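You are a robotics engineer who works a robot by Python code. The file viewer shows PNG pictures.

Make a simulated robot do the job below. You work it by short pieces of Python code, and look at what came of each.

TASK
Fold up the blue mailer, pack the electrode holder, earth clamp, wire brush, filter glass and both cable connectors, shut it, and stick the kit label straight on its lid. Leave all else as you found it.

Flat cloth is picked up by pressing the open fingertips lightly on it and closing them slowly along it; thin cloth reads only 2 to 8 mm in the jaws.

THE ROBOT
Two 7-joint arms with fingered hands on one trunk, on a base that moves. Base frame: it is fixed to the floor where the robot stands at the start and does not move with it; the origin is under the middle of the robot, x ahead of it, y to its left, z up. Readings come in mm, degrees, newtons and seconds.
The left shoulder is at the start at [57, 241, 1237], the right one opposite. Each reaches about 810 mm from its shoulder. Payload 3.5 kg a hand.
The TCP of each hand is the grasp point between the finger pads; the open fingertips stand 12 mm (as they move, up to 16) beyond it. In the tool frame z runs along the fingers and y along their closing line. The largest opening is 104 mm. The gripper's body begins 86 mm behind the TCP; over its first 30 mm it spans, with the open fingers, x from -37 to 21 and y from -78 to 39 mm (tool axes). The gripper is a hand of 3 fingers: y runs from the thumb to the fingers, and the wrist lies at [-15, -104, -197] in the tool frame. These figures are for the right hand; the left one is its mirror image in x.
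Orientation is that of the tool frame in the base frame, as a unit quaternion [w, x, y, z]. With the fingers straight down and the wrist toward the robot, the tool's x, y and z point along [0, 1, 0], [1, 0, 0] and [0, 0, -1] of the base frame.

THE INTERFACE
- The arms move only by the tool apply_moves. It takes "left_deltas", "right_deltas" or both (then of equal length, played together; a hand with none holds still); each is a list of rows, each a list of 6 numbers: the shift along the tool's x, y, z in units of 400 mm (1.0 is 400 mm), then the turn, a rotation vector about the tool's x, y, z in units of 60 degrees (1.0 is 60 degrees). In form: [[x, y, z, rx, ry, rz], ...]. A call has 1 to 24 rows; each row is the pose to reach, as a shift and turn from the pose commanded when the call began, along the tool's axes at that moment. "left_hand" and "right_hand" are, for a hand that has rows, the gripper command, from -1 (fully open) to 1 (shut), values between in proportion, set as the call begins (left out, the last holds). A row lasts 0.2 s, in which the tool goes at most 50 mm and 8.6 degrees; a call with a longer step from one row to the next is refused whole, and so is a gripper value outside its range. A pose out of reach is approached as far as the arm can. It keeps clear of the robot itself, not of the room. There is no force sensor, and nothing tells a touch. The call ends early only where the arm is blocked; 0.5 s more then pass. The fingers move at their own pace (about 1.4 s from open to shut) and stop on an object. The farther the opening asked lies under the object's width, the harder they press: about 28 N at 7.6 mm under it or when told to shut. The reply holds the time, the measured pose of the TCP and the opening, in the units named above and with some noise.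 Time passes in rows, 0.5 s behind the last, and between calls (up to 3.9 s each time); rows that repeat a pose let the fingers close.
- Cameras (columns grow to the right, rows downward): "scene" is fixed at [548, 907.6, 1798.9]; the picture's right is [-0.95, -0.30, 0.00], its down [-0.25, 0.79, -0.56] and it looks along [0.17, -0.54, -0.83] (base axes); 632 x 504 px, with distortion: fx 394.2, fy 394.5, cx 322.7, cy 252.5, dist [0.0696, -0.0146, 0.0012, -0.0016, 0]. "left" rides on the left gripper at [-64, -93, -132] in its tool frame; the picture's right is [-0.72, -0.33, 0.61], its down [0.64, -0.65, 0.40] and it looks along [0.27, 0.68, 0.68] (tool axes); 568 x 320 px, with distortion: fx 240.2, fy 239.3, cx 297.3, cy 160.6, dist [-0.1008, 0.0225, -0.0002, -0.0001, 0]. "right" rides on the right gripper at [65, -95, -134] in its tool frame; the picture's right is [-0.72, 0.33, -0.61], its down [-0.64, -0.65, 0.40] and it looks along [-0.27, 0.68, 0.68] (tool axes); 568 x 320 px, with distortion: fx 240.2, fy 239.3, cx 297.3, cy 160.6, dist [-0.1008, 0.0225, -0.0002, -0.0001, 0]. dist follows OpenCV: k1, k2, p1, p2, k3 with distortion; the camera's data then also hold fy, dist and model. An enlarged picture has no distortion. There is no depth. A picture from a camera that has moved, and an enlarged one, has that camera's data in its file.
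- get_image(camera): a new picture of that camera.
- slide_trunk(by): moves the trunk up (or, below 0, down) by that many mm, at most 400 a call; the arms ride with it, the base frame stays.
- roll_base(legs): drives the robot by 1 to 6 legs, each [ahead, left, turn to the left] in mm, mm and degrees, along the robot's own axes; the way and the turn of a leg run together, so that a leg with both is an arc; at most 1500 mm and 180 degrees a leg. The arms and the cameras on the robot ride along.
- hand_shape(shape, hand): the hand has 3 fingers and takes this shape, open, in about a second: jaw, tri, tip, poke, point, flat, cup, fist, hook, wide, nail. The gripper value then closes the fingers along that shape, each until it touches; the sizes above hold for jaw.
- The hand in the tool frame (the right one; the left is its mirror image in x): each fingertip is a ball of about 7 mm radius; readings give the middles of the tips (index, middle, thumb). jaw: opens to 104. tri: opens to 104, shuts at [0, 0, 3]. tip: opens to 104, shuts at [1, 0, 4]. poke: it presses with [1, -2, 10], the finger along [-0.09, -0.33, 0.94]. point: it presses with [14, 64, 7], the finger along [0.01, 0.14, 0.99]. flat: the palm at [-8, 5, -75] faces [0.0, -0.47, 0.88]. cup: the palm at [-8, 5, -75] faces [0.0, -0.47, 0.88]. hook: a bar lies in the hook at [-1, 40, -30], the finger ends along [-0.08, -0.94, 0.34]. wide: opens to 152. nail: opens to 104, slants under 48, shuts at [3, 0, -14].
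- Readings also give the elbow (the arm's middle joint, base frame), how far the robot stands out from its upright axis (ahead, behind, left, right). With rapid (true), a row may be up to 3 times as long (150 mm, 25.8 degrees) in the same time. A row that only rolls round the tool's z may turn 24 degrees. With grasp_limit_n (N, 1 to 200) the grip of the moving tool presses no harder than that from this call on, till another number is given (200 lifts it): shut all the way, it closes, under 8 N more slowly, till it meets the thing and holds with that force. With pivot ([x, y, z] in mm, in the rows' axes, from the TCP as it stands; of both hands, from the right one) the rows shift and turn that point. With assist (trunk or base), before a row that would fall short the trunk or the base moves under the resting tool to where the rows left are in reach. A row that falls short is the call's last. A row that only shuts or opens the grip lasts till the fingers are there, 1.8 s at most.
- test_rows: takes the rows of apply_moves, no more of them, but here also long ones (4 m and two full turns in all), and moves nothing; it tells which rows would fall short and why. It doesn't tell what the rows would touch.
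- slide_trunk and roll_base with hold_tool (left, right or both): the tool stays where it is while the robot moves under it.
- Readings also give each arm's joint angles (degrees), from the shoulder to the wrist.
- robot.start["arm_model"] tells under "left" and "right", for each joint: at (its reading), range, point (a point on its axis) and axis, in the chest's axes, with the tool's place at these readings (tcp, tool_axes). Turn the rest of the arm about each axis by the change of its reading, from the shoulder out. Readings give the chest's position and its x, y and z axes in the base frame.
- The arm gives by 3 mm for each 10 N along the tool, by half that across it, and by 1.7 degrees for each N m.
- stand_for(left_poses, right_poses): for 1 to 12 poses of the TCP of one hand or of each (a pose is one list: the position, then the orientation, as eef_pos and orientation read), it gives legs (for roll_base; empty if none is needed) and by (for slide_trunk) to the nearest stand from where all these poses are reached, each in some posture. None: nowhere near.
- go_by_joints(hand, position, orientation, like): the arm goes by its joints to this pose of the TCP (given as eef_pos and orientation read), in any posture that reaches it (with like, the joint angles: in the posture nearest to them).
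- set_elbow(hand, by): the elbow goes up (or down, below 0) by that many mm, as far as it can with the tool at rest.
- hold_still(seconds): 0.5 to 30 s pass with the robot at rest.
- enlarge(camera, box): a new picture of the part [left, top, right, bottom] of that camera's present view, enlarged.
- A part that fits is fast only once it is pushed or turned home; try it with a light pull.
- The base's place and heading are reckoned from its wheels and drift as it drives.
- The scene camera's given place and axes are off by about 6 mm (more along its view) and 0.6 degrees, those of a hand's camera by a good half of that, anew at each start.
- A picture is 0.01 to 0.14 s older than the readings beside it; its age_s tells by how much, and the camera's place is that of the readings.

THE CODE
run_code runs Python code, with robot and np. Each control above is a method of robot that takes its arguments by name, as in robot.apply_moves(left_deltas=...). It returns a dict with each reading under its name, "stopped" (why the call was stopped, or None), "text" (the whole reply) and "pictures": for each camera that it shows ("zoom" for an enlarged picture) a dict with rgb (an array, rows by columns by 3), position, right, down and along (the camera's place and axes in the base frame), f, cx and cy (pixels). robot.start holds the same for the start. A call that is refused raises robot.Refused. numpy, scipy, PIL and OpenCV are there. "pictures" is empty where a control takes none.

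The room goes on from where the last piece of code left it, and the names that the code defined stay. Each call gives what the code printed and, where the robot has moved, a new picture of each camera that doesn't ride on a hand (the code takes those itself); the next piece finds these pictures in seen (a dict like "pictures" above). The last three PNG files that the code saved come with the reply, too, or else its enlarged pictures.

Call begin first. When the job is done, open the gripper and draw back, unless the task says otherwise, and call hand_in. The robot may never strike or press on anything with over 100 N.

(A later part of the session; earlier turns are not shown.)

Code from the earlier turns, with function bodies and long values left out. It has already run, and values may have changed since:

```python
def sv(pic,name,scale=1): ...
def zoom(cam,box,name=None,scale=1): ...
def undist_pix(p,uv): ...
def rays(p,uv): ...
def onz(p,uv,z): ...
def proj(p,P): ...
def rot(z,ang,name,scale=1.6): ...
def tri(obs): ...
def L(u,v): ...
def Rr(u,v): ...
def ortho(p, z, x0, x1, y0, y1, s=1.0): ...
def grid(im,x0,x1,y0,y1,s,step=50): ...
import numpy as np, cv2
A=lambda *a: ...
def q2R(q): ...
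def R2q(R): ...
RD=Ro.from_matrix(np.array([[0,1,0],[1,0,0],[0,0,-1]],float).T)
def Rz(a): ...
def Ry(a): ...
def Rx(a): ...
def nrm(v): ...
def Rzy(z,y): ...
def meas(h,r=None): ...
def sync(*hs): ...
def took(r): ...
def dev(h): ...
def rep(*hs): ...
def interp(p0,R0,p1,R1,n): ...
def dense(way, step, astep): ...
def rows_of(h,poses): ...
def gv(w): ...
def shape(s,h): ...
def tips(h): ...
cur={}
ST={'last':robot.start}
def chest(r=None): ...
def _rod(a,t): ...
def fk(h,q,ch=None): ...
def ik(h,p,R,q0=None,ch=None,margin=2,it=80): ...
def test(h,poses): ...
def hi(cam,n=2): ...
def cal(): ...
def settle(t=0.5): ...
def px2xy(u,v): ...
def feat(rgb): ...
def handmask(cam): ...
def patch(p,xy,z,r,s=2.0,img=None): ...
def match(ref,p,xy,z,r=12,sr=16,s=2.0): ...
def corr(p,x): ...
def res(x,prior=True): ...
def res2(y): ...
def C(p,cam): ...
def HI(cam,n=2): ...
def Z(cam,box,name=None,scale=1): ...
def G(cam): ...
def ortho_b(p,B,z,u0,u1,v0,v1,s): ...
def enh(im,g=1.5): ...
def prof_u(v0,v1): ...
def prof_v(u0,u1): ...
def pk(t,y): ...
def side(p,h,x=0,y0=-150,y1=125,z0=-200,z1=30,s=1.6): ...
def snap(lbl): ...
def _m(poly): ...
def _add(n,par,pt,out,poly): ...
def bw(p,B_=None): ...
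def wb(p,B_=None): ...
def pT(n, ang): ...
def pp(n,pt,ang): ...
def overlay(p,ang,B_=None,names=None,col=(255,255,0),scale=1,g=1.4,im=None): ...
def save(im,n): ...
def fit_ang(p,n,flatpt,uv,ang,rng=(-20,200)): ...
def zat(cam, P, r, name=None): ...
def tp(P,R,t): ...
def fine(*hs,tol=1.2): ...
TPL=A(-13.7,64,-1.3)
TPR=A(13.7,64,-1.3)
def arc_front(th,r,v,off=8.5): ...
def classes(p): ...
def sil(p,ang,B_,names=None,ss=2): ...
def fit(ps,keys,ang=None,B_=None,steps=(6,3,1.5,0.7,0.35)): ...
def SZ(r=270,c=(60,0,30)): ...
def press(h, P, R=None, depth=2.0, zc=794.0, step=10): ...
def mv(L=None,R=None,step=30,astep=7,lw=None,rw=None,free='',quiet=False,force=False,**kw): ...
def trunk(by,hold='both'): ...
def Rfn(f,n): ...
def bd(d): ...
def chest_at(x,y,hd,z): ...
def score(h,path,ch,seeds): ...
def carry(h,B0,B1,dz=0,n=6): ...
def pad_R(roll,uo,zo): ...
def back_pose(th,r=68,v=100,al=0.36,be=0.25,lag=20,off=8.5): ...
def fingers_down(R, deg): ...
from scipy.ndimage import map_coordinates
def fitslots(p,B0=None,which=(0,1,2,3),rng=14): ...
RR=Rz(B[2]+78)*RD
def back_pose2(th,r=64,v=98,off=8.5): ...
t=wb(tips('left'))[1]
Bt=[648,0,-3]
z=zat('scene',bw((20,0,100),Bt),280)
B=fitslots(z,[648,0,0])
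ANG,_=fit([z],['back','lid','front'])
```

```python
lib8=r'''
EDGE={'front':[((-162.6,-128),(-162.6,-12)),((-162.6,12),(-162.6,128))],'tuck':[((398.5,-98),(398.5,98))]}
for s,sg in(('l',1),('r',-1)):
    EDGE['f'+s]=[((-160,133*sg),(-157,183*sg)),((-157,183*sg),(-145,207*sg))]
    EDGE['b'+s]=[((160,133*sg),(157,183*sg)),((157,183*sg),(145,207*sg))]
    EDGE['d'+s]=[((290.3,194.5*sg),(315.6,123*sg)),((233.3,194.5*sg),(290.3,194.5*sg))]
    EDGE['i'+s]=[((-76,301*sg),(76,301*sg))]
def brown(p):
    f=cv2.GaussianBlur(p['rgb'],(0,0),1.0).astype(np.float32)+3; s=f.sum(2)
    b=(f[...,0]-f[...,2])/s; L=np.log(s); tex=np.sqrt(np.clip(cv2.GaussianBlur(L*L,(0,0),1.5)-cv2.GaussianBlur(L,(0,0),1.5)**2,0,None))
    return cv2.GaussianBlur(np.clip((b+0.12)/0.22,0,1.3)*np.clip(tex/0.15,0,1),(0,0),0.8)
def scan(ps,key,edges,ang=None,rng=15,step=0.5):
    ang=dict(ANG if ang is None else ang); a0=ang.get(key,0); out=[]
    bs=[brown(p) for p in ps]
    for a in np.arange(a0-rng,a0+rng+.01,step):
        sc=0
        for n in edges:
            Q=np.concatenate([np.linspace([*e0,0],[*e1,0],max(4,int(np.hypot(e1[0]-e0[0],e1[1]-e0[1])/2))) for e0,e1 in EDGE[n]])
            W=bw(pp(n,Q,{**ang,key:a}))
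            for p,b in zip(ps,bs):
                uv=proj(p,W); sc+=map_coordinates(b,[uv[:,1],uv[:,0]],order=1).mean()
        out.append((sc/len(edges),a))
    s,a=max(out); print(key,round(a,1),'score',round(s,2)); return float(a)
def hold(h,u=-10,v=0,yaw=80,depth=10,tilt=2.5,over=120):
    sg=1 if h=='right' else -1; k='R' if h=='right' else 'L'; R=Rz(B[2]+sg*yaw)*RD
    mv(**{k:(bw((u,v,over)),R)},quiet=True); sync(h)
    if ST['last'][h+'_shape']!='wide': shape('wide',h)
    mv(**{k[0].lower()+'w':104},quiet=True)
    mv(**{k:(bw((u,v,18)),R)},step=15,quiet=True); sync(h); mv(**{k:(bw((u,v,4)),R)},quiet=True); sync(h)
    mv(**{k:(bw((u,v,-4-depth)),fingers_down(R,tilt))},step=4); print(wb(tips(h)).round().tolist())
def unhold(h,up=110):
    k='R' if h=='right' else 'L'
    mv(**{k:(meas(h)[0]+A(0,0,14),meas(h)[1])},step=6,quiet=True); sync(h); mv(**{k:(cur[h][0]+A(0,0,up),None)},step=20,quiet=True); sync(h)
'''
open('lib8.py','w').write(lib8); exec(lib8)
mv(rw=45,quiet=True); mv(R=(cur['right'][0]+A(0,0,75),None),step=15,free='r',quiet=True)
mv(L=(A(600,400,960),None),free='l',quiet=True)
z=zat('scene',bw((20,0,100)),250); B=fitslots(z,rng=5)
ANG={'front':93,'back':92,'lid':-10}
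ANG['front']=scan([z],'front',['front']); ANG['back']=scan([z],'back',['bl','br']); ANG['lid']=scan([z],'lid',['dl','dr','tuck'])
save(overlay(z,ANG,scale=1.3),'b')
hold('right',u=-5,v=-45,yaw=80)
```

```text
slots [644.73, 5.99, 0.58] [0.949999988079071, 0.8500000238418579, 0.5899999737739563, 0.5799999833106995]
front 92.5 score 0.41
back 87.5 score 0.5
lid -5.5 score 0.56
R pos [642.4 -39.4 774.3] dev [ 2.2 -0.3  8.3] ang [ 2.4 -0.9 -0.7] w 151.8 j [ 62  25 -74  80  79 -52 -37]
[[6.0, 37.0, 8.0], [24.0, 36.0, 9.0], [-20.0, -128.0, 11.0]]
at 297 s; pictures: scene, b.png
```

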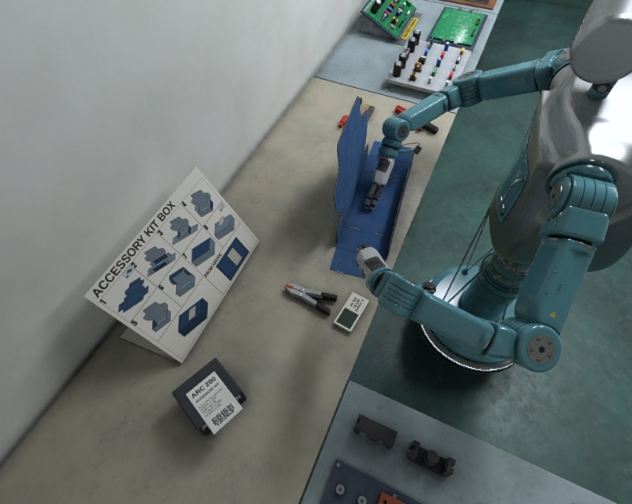

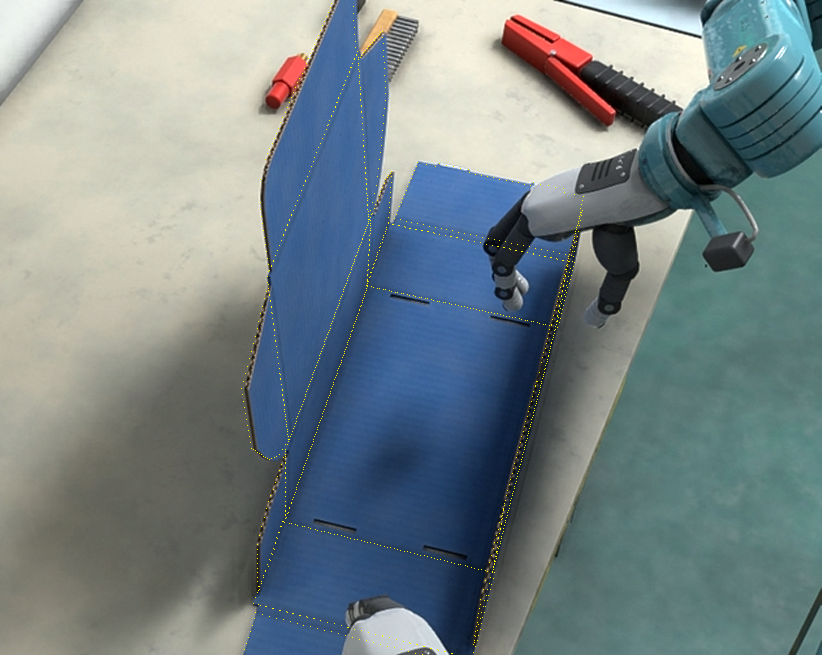

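```python
def ear_pose(name,a,r=58,z=32,off=8.5,yaw=None,pitch=15):
    fb=1 if name[0]=='f' else -1; sg=1 if name[1]=='l' else -1; t=np.radians(a)
    d=A(fb*np.sin(t),sg*np.cos(t),0); n=A(fb*np.cos(t),-sg*np.sin(t),0)
    P=A(-fb*81.4,sg*130.5,z)+r*d-off*n
    if yaw is None: yaw=np.interp(a,[0,130],[45,85]) if fb>0 else np.interp(a,[0,130],[72,88])
    return tp(bw(P),Rz(B[2]-sg*yaw)*Ry(-pitch)*RD,TPL if sg>0 else TPR)
p0=ear_pose('fl',0,off=24)
mv(L=[(p0[0]+A(-10,20,100),p0[1])],free='l',quiet=True); mv(L=p0,step=15,free='l'); print(wb(tips('left')[0]))
mv(L=[ear_pose('fl',a) for a in (0,15,30,45,60,75,90,105,118,130)],step=8); print(wb(tips('left')[0]),wb(ear_pose('fl',130)[0]+ear_pose('fl',130)[1].apply(TPL)))
z=zat('scene',bw((-20,110,40)),130); ANG['fl']=scan([z],'fl',['fl'],{**ANG,'fl':128},rng=20); save(overlay(z,ANG,scale=1.2),'a')
mv(L=[ear_pose('fl',a) for a in (110,90,70)]+[ear_pose('fl',60,off=50)],step=10)
z=zat('scene',bw((-20,110,40)),130); ANG['fl']=scan([z],'fl',['fl'],{**ANG,'fl':85},rng=25); save(overlay(z,ANG,scale=1.2),'b')
```

```text
L pos [502.3 245.5 795.8] dev [-0.8 -0.7  1.6] ang [-0.1 -0.1  0.1] w 0.0 j [-19  32   9 126  64 -55 -40]
[-107.1  188.8   32.2]
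L pos [621.5 167.8 793.7] dev [ 1.6 -0.1 -0.5] ang [-0.2  0.1  0.4] w 0.0 j [ 31  29 -20  84  82 -79 -71]
[-30.3 100.6  30.5] [-31.5  99.7  32. ]
fl 131.0 score 0.51
L pos [570.5 269.2 795.6] dev [-0.2  0.   1.4] ang [ 0.1 -0.   0.1] w 0.0 j [  6  40   0 102  84 -68 -61]
fl 85.0 score 0.68
at 311 s; pictures: scene, a.png, b.png
```

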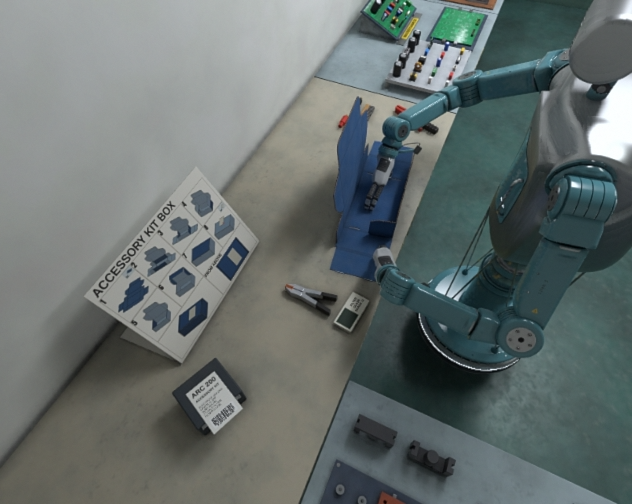

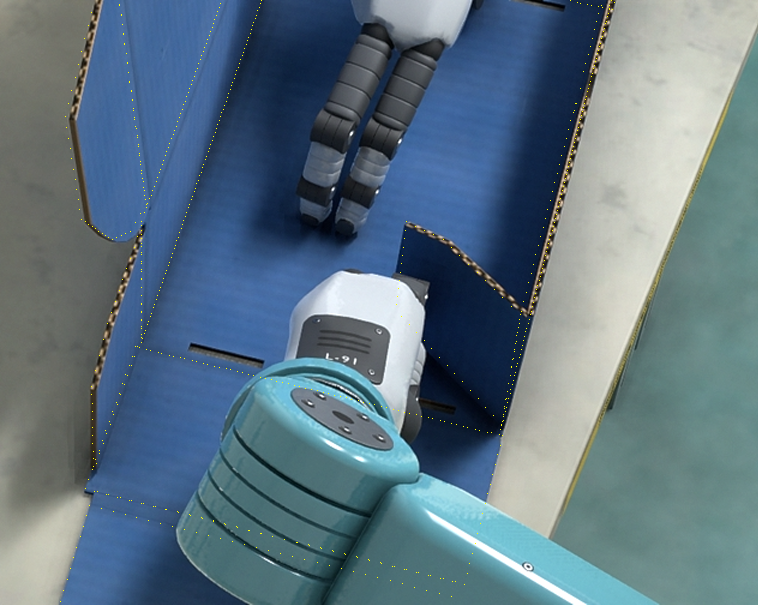

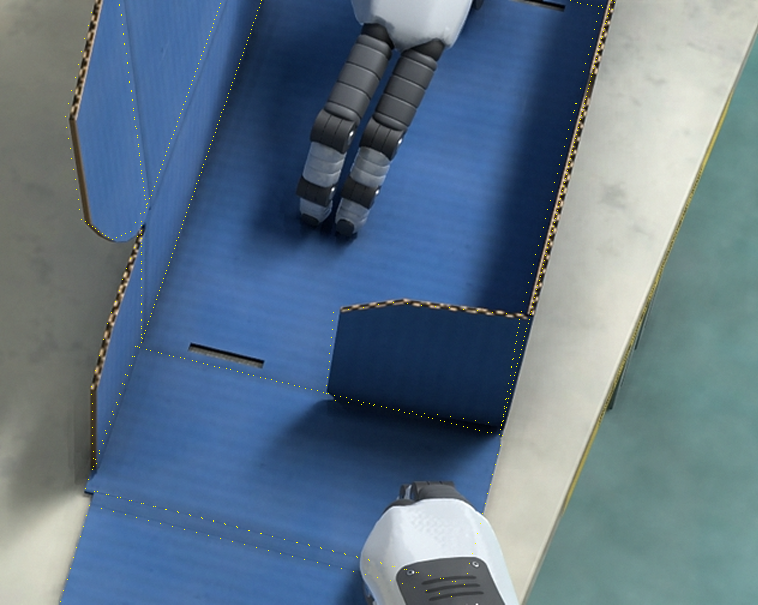

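```python
mv(L=[ear_pose('fl',a) for a in (80,100,118,134)],step=10,quiet=True)
mv(L=[ear_pose('fl',a) for a in (110,90)]+[ear_pose('fl',70,off=50)],step=10,quiet=True)
p0=ear_pose('bl',0,r=61,off=24); p1=(p0[0]+bd([0,55,0]),p0[1])
mv(L=[(cur['left'][0]+bd([0,55,10]),None),p1],free='l'); mv(L=p0,step=12,free='l'); print(wb(tips('left')))
z=zat('scene',bw((20,110,40)),130); ANG['fl']=scan([z],'fl',['fl'],rng=10); save(overlay(z,ANG,scale=1.0),'a')
mv(L=[ear_pose('bl',a,r=60) for a in (0,15,30,45,60,75,90,105,118,134)],step=8); print(wb(tips('left')[0]))
z=zat('scene',bw((20,110,40)),130); ANG['bl']=scan([z],'bl',['bl'],{**ANG,'bl':133},rng=20); save(overlay(z,ANG,scale=1.0),'b')
mv(L=[ear_pose('bl',a) for a in (110,90,70)]+[ear_pose('bl',70,off=70)],step=10)
z=zat('scene',bw((20,110,40)),130); ANG['bl']=scan([z],'bl',['bl'],{**ANG,'bl':85},rng=25); save(overlay(z,ANG,scale=1.2),'c')
```

```text
L pos [740.8 317.5 794.4] dev [-0.2  1.3  0.2] ang [ 0.1 -0.2 -0.1] w 96.1 j [  67   25  -18   14   82  -82 -104]
L pos [738.9 260.  794.5] dev [-2.7 -1.2  0.3] ang [ 0.2  0.4 -0.1] w 96.1 j [ 54  24 -17  41  81 -79 -87]
[[103.2 191.   30.2]
 [100.1 276.1  68.1]
 [ 88.5 226.9  48.5]]
fl 92.0 score 0.66
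L pos [687.5 163.9 794.3] dev [0.5 0.6 0.1] ang [-0.1 -0.1  0.2] w 96.1 j [ 47  20 -21  58  80 -84 -83]
[32.6 96.6 30.8]
bl 133.5 score 0.76
L pos [695.9 285.4 794.3] dev [-0.3 -0.1  0.1] ang [-0.3 -0.2  0.1] w 0.0 j [ 50  30 -17  47  85 -87 -92]
bl 89.5 score 0.72
at 330 s; pictures: scene, a.png, b.png, c.png
```

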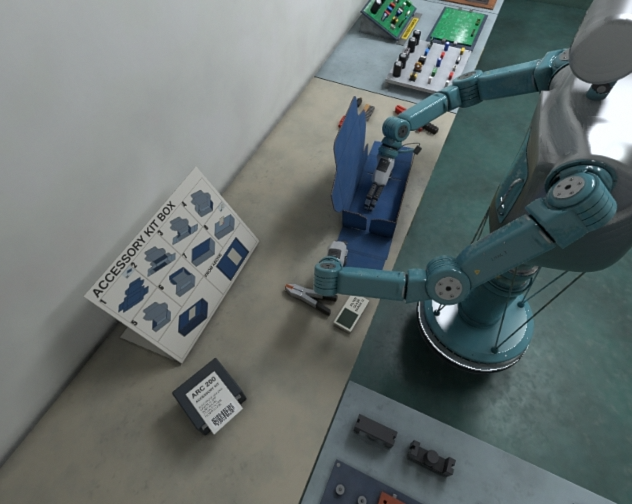

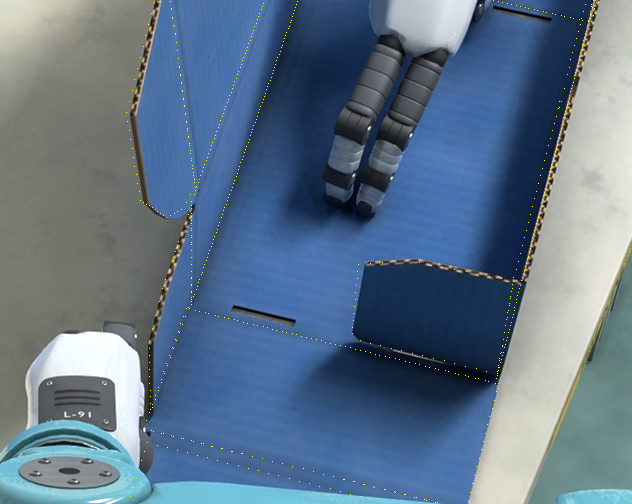

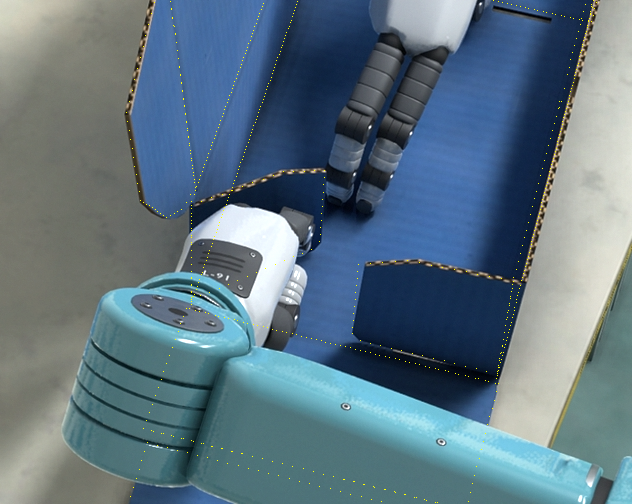

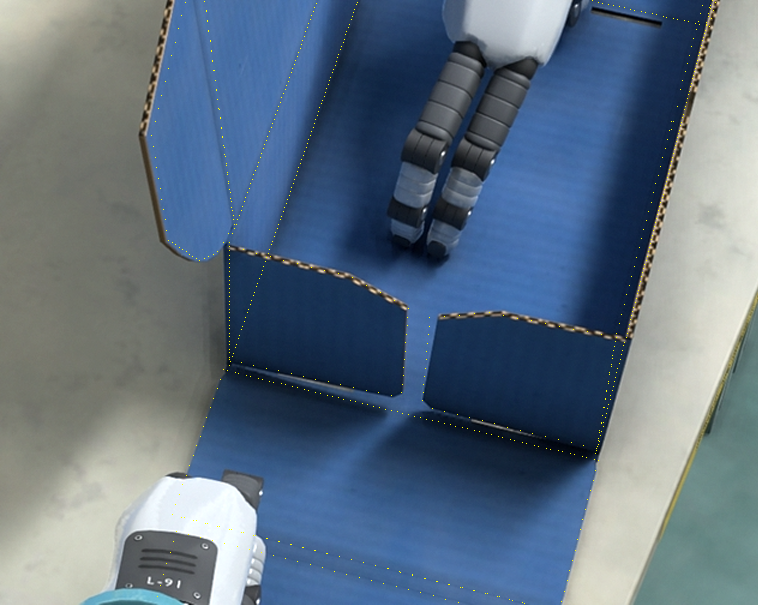

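```python
def hold(h,u=-10,v=0,yaw=80,depth=10,tilt=2.5,over=120,w=88):
    sg=1 if h=='right' else -1; k='R' if h=='right' else 'L'; R=Rz(B[2]+sg*yaw)*RD
    zc=np.interp(w,[88,104],[6,-4])
    mv(**{k:(bw((u,v,over)),R)},quiet=True); sync(h)
    if ST['last'][h+'_shape']!='wide': shape('wide',h)
    mv(**{k[0].lower()+'w':w},quiet=True)
    mv(**{k:(bw((u,v,zc+22)),R)},step=15,quiet=True); sync(h); mv(**{k:(bw((u,v,zc+8)),R)},quiet=True); sync(h)
    mv(**{k:(bw((u,v,zc-depth)),fingers_down(R,tilt))},step=4); print(wb(tips(h)).round().tolist())
unhold('right',120)
mv(R=(bw((-40,-300,130)),Rz(50)*Ry(-15)*RD),L=(cur['left'][0]+A(-60,0,115),None),free='lr',quiet=True)
shape('point','right')
hold('left',u=-8,v=32,yaw=78,over=130)
z=zat('scene',bw((0,-60,40)),200); B=fitslots(z,which=(2,3),rng=4); save(overlay(z,ANG,scale=1.2),'a')
```

```text
L pos [637.4  38.5 785.2] dev [1.  0.6 9.2] ang [-2.4 -0.9  0.5] w 129.3 j [ 42  16 -41  85  56 -72 -40]
[[2.0, -36.0, 9.0], [18.0, -35.0, 11.0], [-22.0, 103.0, 9.0]]
slots [644.46, 5.82, 0.69] [1.0, 0.9399999976158142]
at 347 s; pictures: scene, a.png
```

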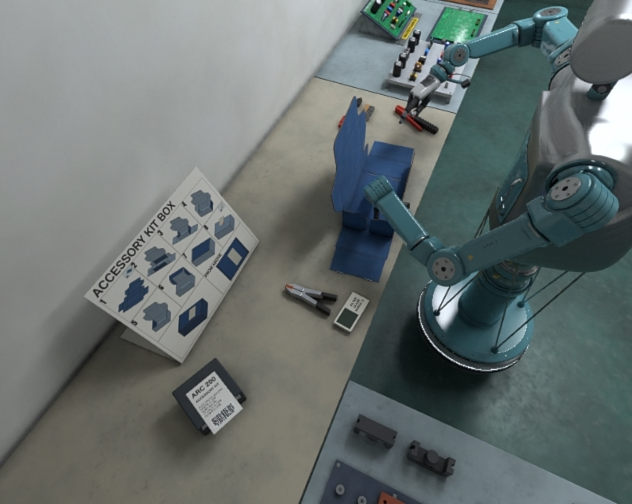

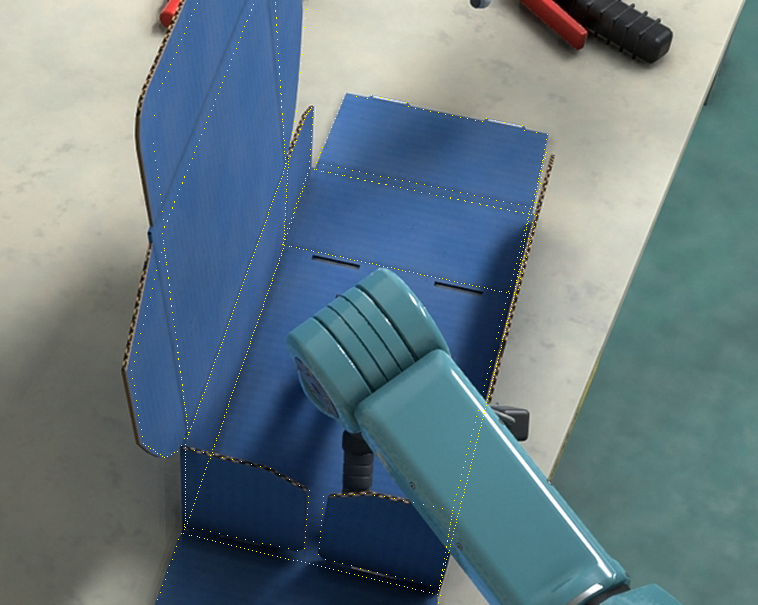

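```python
p0=ear_pose('fr',0,off=24)
mv(R=[(p0[0]+A(-10,-20,100),p0[1])],free='r',quiet=True); mv(R=p0,step=15,free='r'); print(wb(tips('right')[0]),ST['last']['right_fingertips'])
mv(R=[ear_pose('fr',a) for a in (0,15,30,45,60,75,90,105,118,131)],step=8); print(wb(tips('right')[0]))
z=zat('scene',bw((0,-120,40)),130); ANG['fr']=scan([z],'fr',['fr'],{**ANG,'fr':130},rng=20)
mv(R=[ear_pose('fr',a) for a in (110,90)]+[ear_pose('fr',70,off=50)],step=10,quiet=True)
z=zat('scene',bw((0,-120,40)),130); ANG['fr']=scan([z],'fr',['fr'],{**ANG,'fr':88},rng=20); save(overlay(z,ANG,scale=1.0),'a')
trunk(-30)
p0=ear_pose('br',0,r=61,off=26); p1=(p0[0]+bd([0,-50,0]),p0[1])
mv(R=[(cur['right'][0]+bd([0,-50,10]),None),p1],free='r'); mv(R=p0,step=12,free='r'); print(wb(tips('right')))
mv(R=[ear_pose('br',a,r=60) for a in (0,15,30,45,60,75,90,105,118,133)],step=8); print(wb(tips('right')[0]))
z=zat('scene',bw((0,-120,40)),130); ANG['br']=scan([z],'br',['br'],{**ANG,'br':133},rng=20)
mv(R=[ear_pose('br',a) for a in (110,90,70)]+[ear_pose('br',70,off=70)],step=10)
z=zat('scene',bw((0,-120,40)),130); ANG['br']=scan([z],'br',['br'],{**ANG,'br':85},rng=25); save(overlay(z,ANG,scale=1.2),'c')
```

```text
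R pos [ 509.4 -236.9  791.6] dev [ 1.2  0.6 -2.6] ang [ 0.  -0.3 -0.2] w 96.1 j [ 28  78 -66 124  17 -11  38]
[-105.6 -189.5   28. ] [[13.7, 61.6, -0.3], [-9.9, -6.7, -58.3], [17.8, 31.0, -27.0]]
R pos [ 622.9 -156.5  794.8] dev [ 0.3 -0.7  0.6] ang [ 0.1  0.1 -0.3] w 96.1 j [  99   38 -139   84    8   33   59]
[ -30.8 -101.9   31.1]
fr 131.0 score 0.53
fr 85.5 score 0.6
L pos [636.6  36.6 786. ] dev [ 0.2 -1.3 10. ] ang [-2.8 -0.8  0.5] w 128.8 j [ 44  17 -40  91  56 -77 -36]
R pos [ 589.3 -254.3  795.6] dev [-2.4 -0.3  1.4] ang [-0.2  0.1  0.1] w 96.1 j [ 104   66 -136  103  -11   22   74]
chest [205.5, -0.1, 1156.0] pitch 9.8
R pos [ 746.9 -296.   794.5] dev [-2.6  1.1  0.3] ang [-0.1  0.4 -0.3] w 96.1 j [  86   38 -112   38  -13   63   76]
R pos [ 748.7 -246.8  795.2] dev [-0.2  0.3  1. ] ang [-0.  -0.2  0.4] w 96.1 j [  88   38 -112   49  -15   53   80]
[[ 107.3 -192.1   32.4]
 [ 103.9 -277.4   69.8]
 [  91.1 -226.6   49.2]]
R pos [ 691.1 -153.1  792.8] dev [ 1.5 -1.7 -1.4] ang [ 0.1 -0.  -0.2] w 0.3 j [  91   36 -116   65  -18   48   79]
[ 33.1 -97.4  29.2]
br 131.0 score 0.81
R pos [ 703.3 -273.6  794.3] dev [ 1.2 -1.1  0.1] ang [-0.  -0.1 -0.1] w 96.0 j [  88   44 -114   55  -16   59   74]
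br 88.5 score 0.7
at 374 s; pictures: scene, a.png, c.png
```

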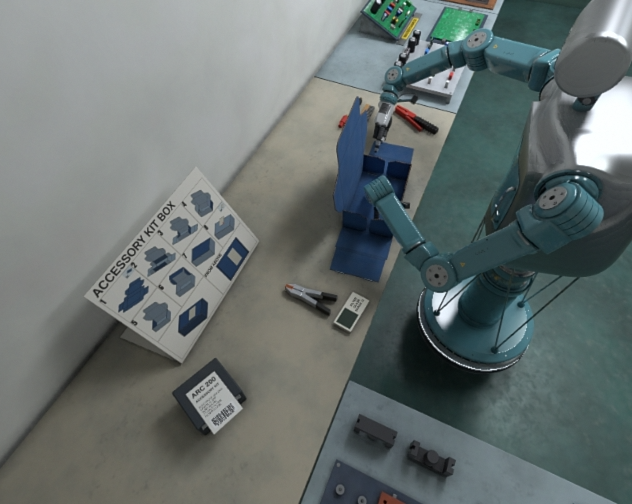

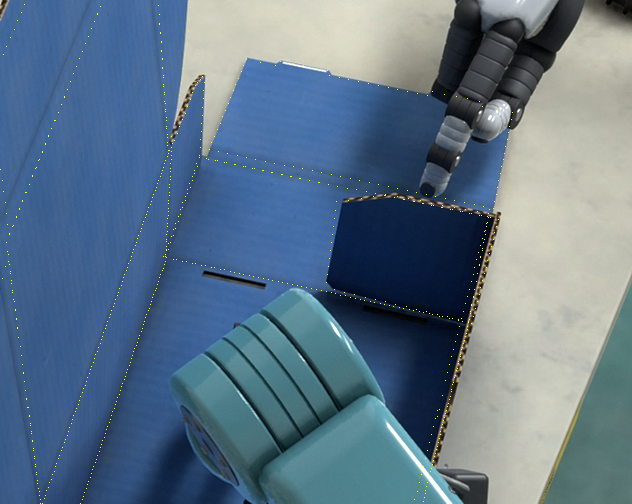

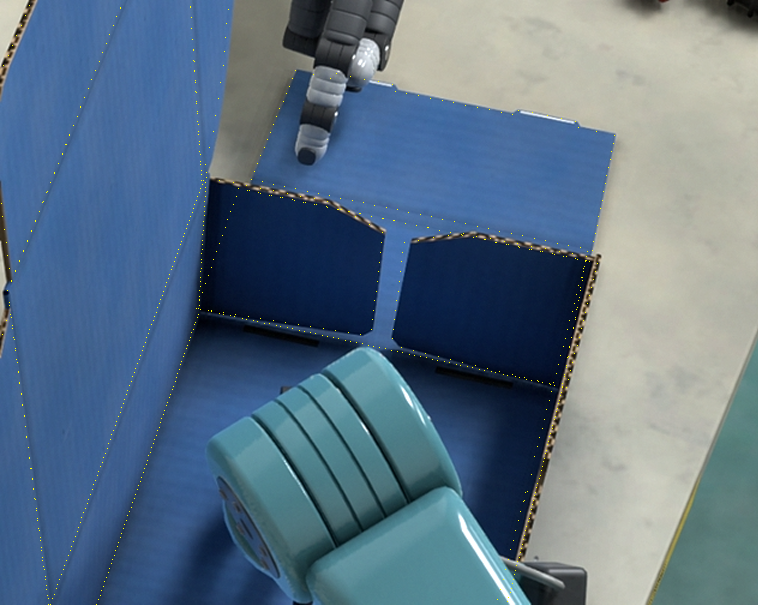

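```python
def gj(h,p,R,like=None):
    kw=dict(like=[float(a) for a in like]) if like is not None else {}
    took(robot.go_by_joints(hand=h,position=[float(a) for a in p],orientation=R2q(R),**kw)); cur[h]=(np.array(p,float),R); rep(h); sync(h)
mv(R=(cur['right'][0]+A(-50,-50,150),None),free='r',quiet=True)
gj('right',A(620,-330,960),Rz(60)*RD,[75,50,-60,90,75,-65,-10])
unhold('left',120); shape('jaw','left')
def pinch_front(h,v=0,z=50):
    k='R' if h=='right' else 'L'; w=k.lower()+'w'
    mv(**{k:(bw((-81,v,125)),Rz(B[2])*RD),w:45},quiet=True); sync(h)
    mv(**{k:(bw((-81,v,z)),None)},step=15,quiet=True); fine(h); mv(**{w:0},quiet=True); print(wb(tips(h)).round().tolist())
def unpinch(h,up=80):
    k='R' if h=='right' else 'L'; w=k.lower()+'w'
    mv(**{w:45},quiet=True); sync(h); mv(**{k:(cur[h][0]+A(0,0,up),None)},step=15,quiet=True); sync(h)
pinch_front('left',v=25)
Bt=[620,0,18]
mv(L=carry('left',B,Bt,dz=0.5),step=8,astep=2)
unpinch('left')
mv(L=(A(520,330,930),Rz(-50)*Ry(-15)*RD),free='l')
z=zat('scene',bw((0,20,60),Bt),260); B=fitslots(z,[620,0,15],which=(2,3))
ANG['front']=scan([z],'front',['front']); ANG['back']=scan([z],'back',['bl','br']); ANG['lid']=scan([z],'lid',['dl','dr','tuck'])
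save(overlay(z,ANG,scale=1.3),'b')
```

```text
R pos [ 620.7 -330.   959.8] dev [ 0.7  0.  -0.2] ang [0.  0.  0.2] w 96.0 j [ 69  74 -52 104 105 -69 -36]
[[-75.0, 18.0, 46.0], [-76.0, 36.0, 46.0], [-88.0, 23.0, 46.0]]
L pos [534.3  -2.2 831.3] dev [-0.9 -0.9  0.8] ang [-0.1  0.2  0.1] w 0.0 j [  75    8  -95  117   33 -115  120]
Traceback (most recent call last):
  File "code68", line 18, in <module>
    mv(L=(A(520,330,930),Rz(-50)*Ry(-15)*RD),free='l')
    ~~^^^^^^^^^^^^^^^^^^^^^^^^^^^^^^^^^^^^^^^^^^^^^^^^
RuntimeError: NOT MOVED (12 rows): left hand would fall short: row 4, 5, 6, 7, 8, 9, 10, 11, 12 (row 4: joint 4 at its end (1 is at the shoulder); short by 25.0 mm and 5.0 degrees; another posture of the arm reaches the last pose; with assist the robot looks for a place from which the rows are in reach)
at 398 s; pictures: scene
```

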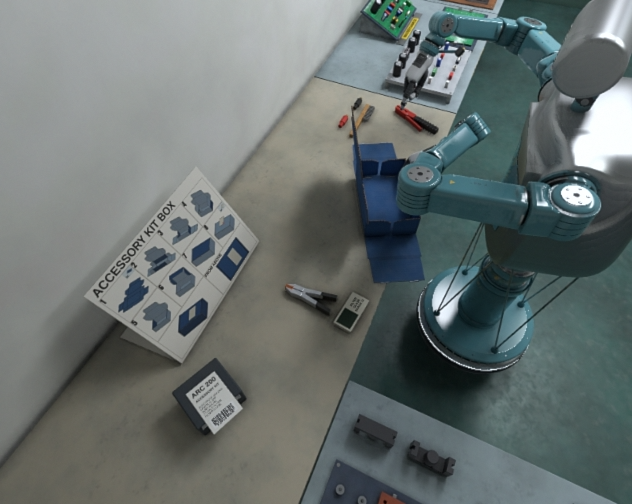

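```python
rep('left')
try:
    mv(L=[(A(580,60,925),Rz(-25)*RD),(A(600,200,925),Rz(-50)*Ry(-10)*RD),(A(560,360,915),Rz(-55)*Ry(-15)*RD)],free='l')
except RuntimeError as e: print(e)
z=zat('scene',bw((0,20,60),Bt),260); B=fitslots(z,[620,0,15],which=(2,3))
ANG['front']=scan([z],'front',['front']); ANG['back']=scan([z],'back',['bl','br']); ANG['lid']=scan([z],'lid',['dl','dr','tuck'])
save(overlay(z,ANG,scale=1.3),'b'); print(ST['last']['left_elbow'])
```

```text
L pos [536.5  -2.  911.9] dev [0. 0. 0.] ang [0. 0. 0.] w 44.9 j [  96    6  -95  122   55 -113  129]
L pos [560.  362.6 914.5] dev [ 0.   2.6 -0.5] ang [-0.2  0.2 -0.3] w 44.9 j [ 104   98 -106  113  131  -44  -64]
slots [617.9, 3.98, 21.72] [0.6299999952316284, 0.3700000047683716]
front 90.0 score 0.73
back 89.0 score 0.21
lid -8.0 score 0.43
[216.0, 541.6, 1137.1]
at 402 s; pictures: scene, b.png
```

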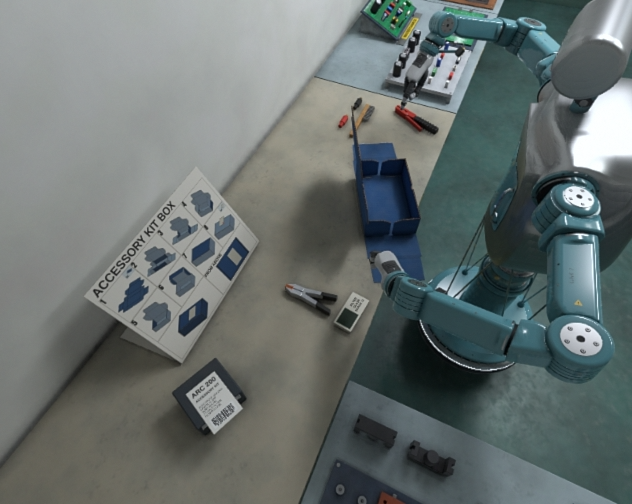

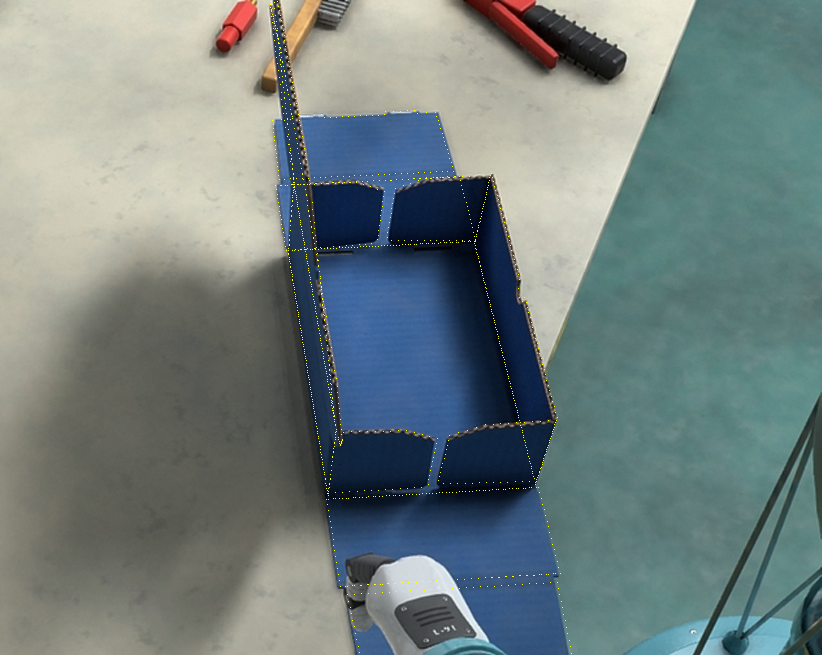

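```python
hold('right',u=-8,v=-45,yaw=78,over=130)
def side_pose(sg,v,z,pitch,w,u=0,yaw=90):
    R=Rz(B[2]-sg*yaw)*Ry(-pitch)*RD
    return tp(bw((u,sg*v,z)),R,A(sg*2.5,w/2+7.3,4.3))
p0=side_pose(1,345,60,45,58,u=-28,yaw=80)
gj('left',*p0,[-20,45,10,110,80,-60,-50]); print(ST['last']['left_elbow'])
mv(L=[side_pose(1,340,-42,50,58,u=-28,yaw=80)],lw=58,step=15,free='l')
mv(L=[side_pose(1,259,-42,50,58,u=-28,yaw=80)],step=12); print(wb(tips('left')),tips('left'))
z=zat('scene',bw((0,160,30)),230); save(overlay(z,ANG,scale=1.2),'b'); save(overlay(HI('left'),ANG),'a')
```

```text
R pos [627.2 -39.  784.4] dev [0.1 1.8 8.4] ang [ 2.7 -0.7  0.1] w 129.4 j [ 64  24 -67  83  86 -67 -54]
[[2.0, 28.0, 10.0], [17.0, 26.0, 10.0], [-22.0, -113.0, 10.0]]
L pos [447.9 337.8 818.5] dev [0.9 0.6 1.1] ang [-0.2 -0.1 -0. ] w 44.9 j [-19  22  40 102 116 -89 -89]
[115.3, 370.2, 899.7]
L pos [448.6 329.  711.3] dev [-1.3 -1.8 -1.7] ang [ 0.3 -0.1 -0. ] w 56.6 j [  -9   19   33   74  113  -95 -111]
L pos [479.1 257.  714.3] dev [-0.8  1.4  1.3] ang [-0.1  0.3  0. ] w 56.4 j [  -9   12   28   85  107  -87 -106]
[[-36.  260.5 -40.8]
 [-18.9 262.1 -41.4]
 [-38.9 308.2 -96.4]] [[488.1 232.6 739.2]
 [503.4 240.4 738.6]
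 [467.7 275.9 683.6]]
at 421 s; pictures: scene, b.png, a.png
```

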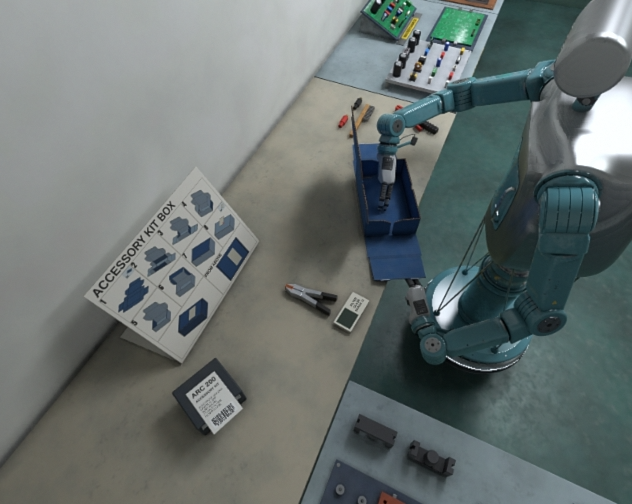

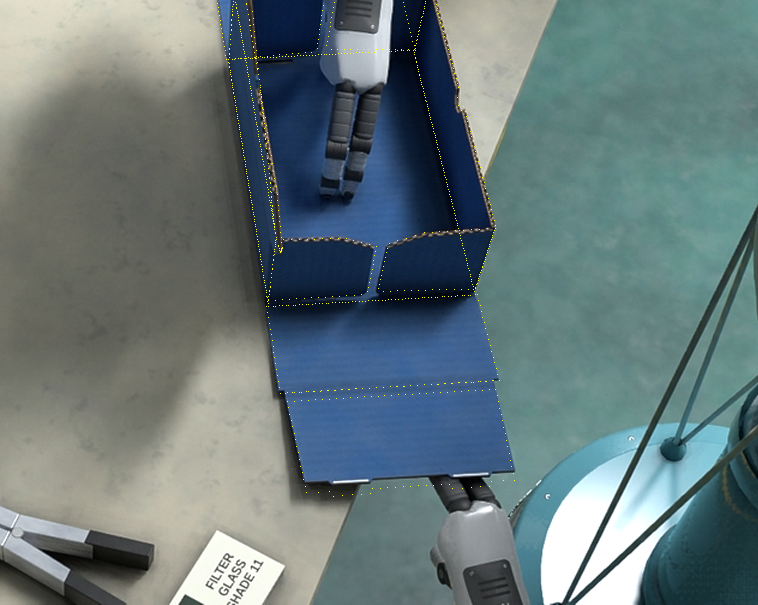

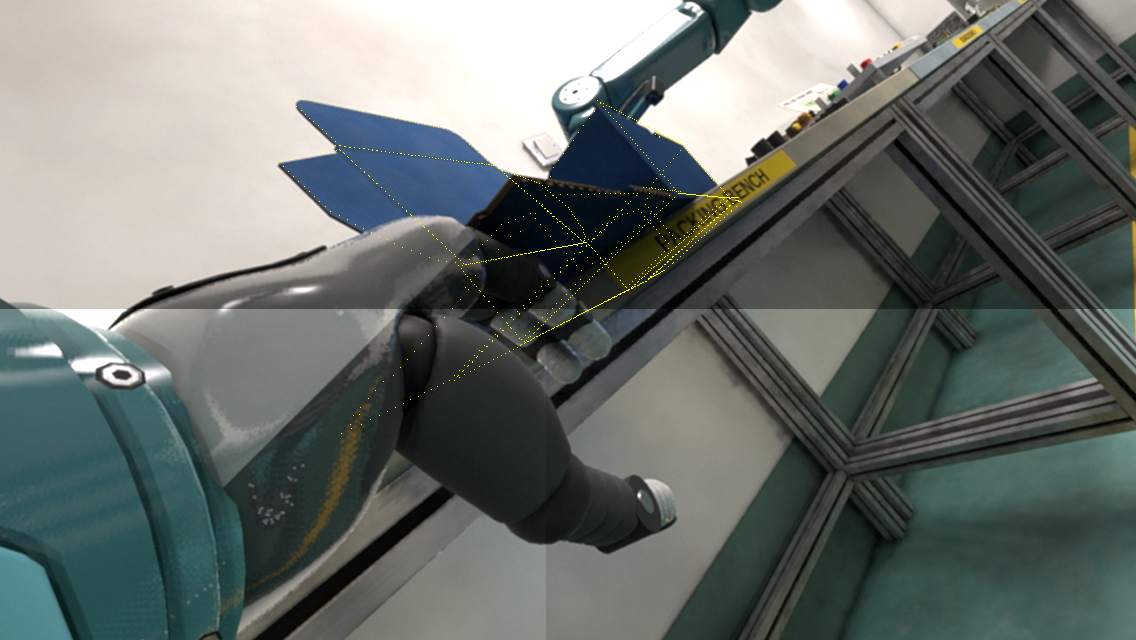

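```python
way=[side_pose(1,*a) for a in [(256,-10,50,58,-28,80),(246,30,50,58,-26,80),(224,70,47,58,-18,84),(190,103,42,58,-10,88),(155,120,35,58,-3,90),(126,124,30,58,0,90)]]
mv(L=way,step=9,astep=4); print(wb(tips('left')))
z=zat('scene',bw((0,110,70)),170); ANG.update(sl=88,pl=15,il=15); ANG['il']=scan([z],'il',['il'],rng=25); save(overlay(z,ANG,scale=1.2),'b'); save(overlay(HI('left'),ANG),'a')
```

```text
L pos [557.4 153.8 890.4] dev [0.9 2.5 0.8] ang [-0.1 -0.1  0.2] w 56.3 j [ 10  28   3 124  84 -74 -46]
[[ -6.6 129.2 124.7]
 [  9.8 129.  123.9]
 [ -0.4 192.7  89. ]]
il 10.5 score 0.51
at 428 s; pictures: scene, b.png, a.png
```

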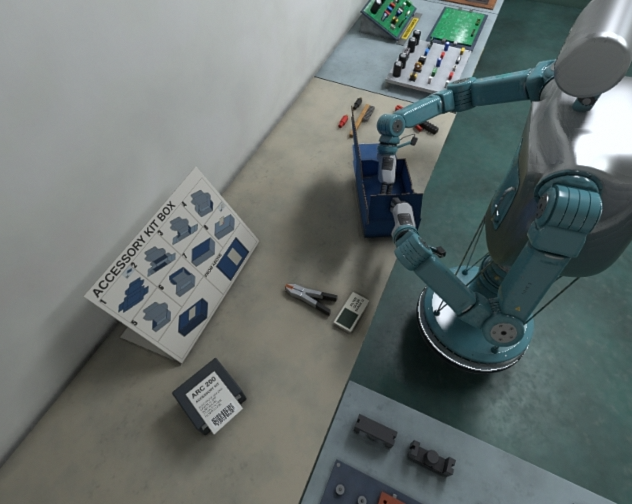

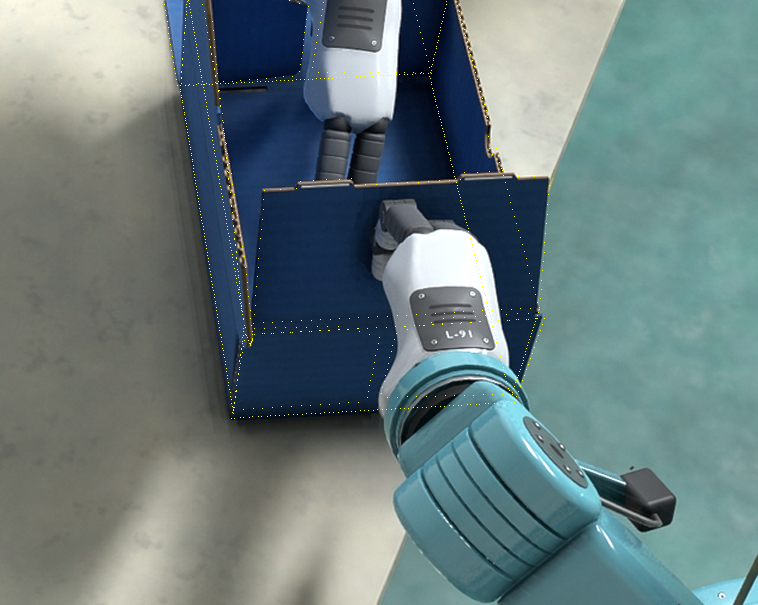

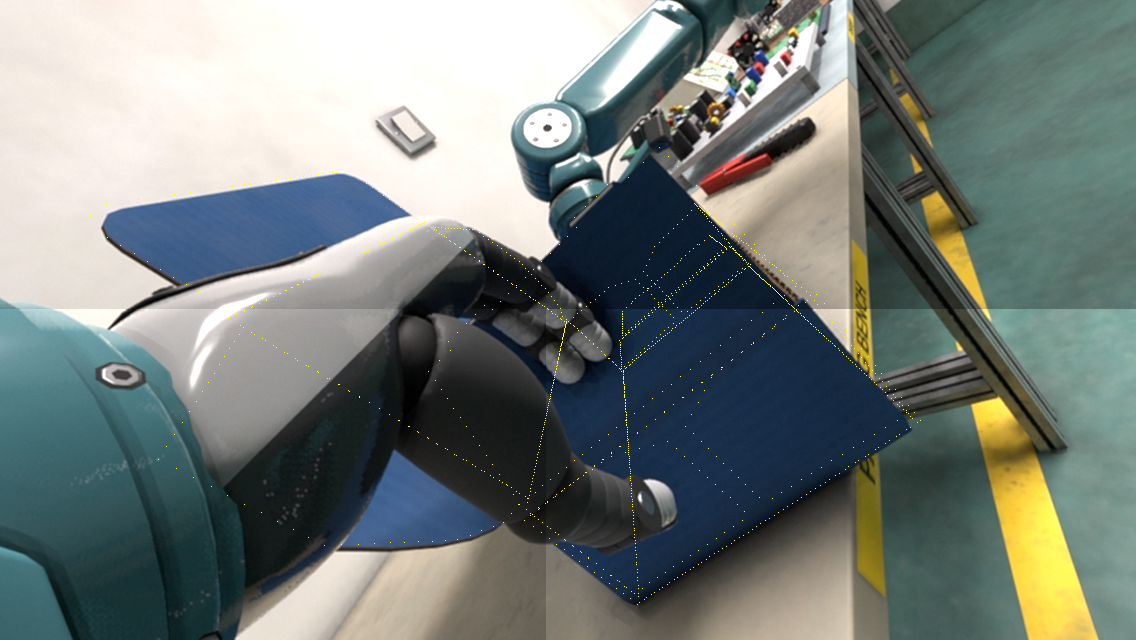

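```python
way=[side_pose(1,*a) for a in [(105,122,28,58),(88,111,26,58),(78,96,25,58)]]
mv(L=way,step=6,astep=4); print(wb(tips('left')))
z=zat('scene',bw((0,100,60)),150); ANG.update(sl=89,pl=48,il=42); ANG['il']=scan([z],'il',['il'],rng=25); save(overlay(z,ANG,scale=1.2),'b'); save(overlay(HI('left'),ANG),'a'); save(overlay(HI('right'),ANG),'c')
```

```text
L pos [574.4 110.6 865.7] dev [0.5 2.8 1.1] ang [-0.3 -0.1  0. ] w 58.2 j [ 16  25  -8 121  72 -72 -40]
[[ -7.3  80.8  96.7]
 [  9.3  80.3  97.5]
 [ -0.6 148.   67. ]]
il 58.5 score 0.13
at 430 s; pictures: scene, b.png, a.png, c.png
```

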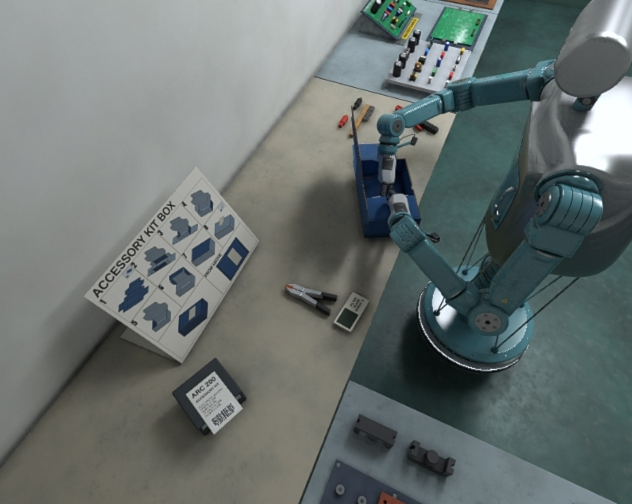

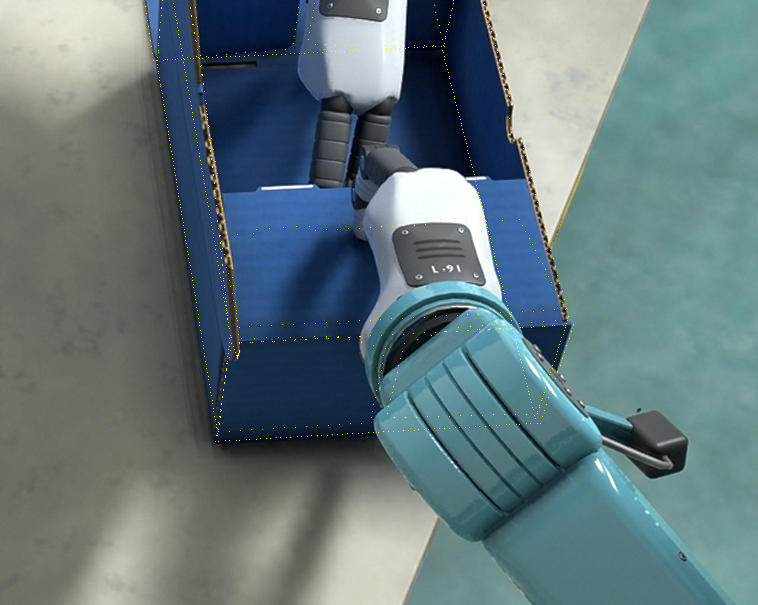

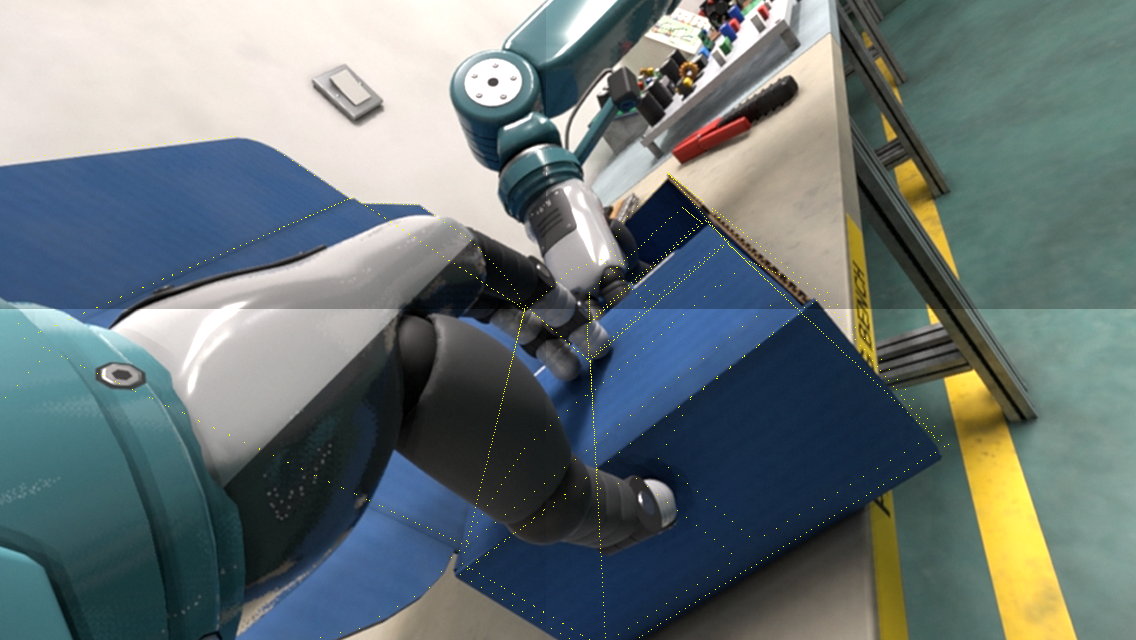

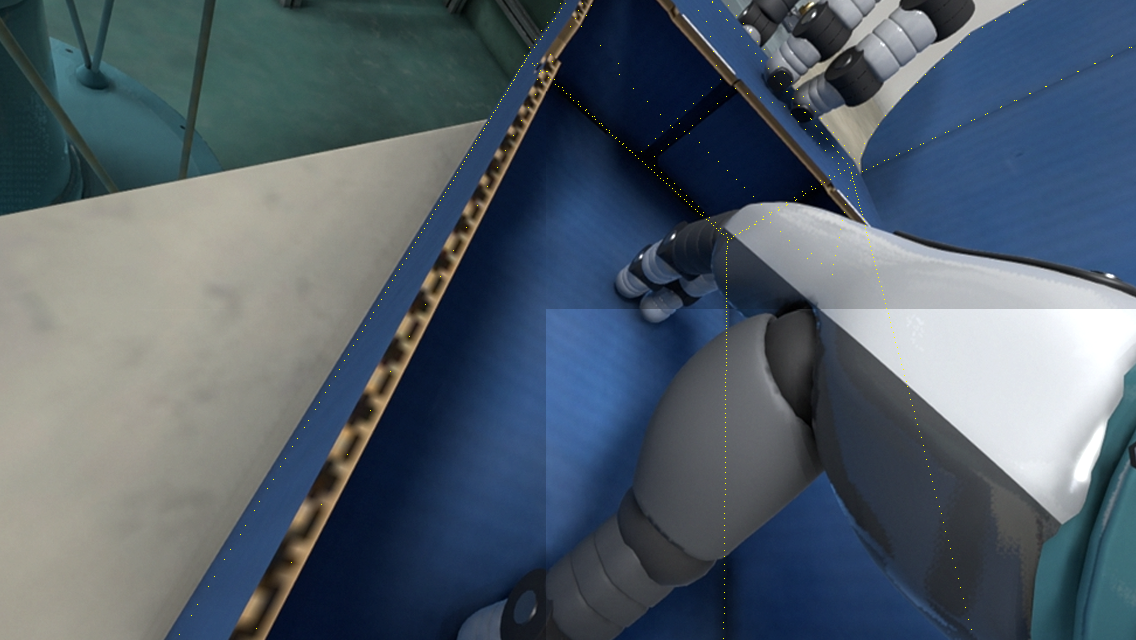

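```python
ROLL=[(75.6,82,23,58),(78,67.4,19,53),(84,54,15,45),(89.7,46.6,12,38.5),(96.7,40.3,9,31),(104.6,35.3,6,22.5),(113.3,32,3,14)]
for a in ROLL[:3]:
    mv(L=side_pose(1,*a),lw=a[3],step=5,astep=3); print(wb(tips('left')).round().tolist())
z=zat('scene',bw((0,100,60)),150); ANG.update(sl=90,pl=70,il=65); save(overlay(z,ANG,scale=1.2),'b'); save(overlay(HI('left'),ANG),'a'); save(overlay(HI('right'),ANG),'c')
```

```text
L pos [577.2 107.9 852.6] dev [2.6 2.  0.8] ang [-0.1 -0.2  0.1] w 57.7 j [ 16  25 -10 120  70 -72 -41]
[[-6.0, 77.0, 82.0], [11.0, 76.0, 83.0], [1.0, 145.0, 55.0]]
L pos [575.5 108.1 840.6] dev [1.1 1.6 0.1] ang [-0.3 -0.2  0. ] w 53.0 j [ 18  25 -12 119  66 -74 -38]
[[-7.0, 80.0, 67.0], [11.0, 80.0, 68.0], [-0.0, 145.0, 46.0]]
L pos [575.7 110.  832. ] dev [2.3 1.1 1.6] ang [-0.   0.4 -0.1] w 44.5 j [ 20  26 -15 119  63 -77 -36]
[[-6.0, 85.0, 55.0], [11.0, 85.0, 57.0], [-0.0, 141.0, 43.0]]
at 434 s; pictures: scene, b.png, a.png, c.png
```

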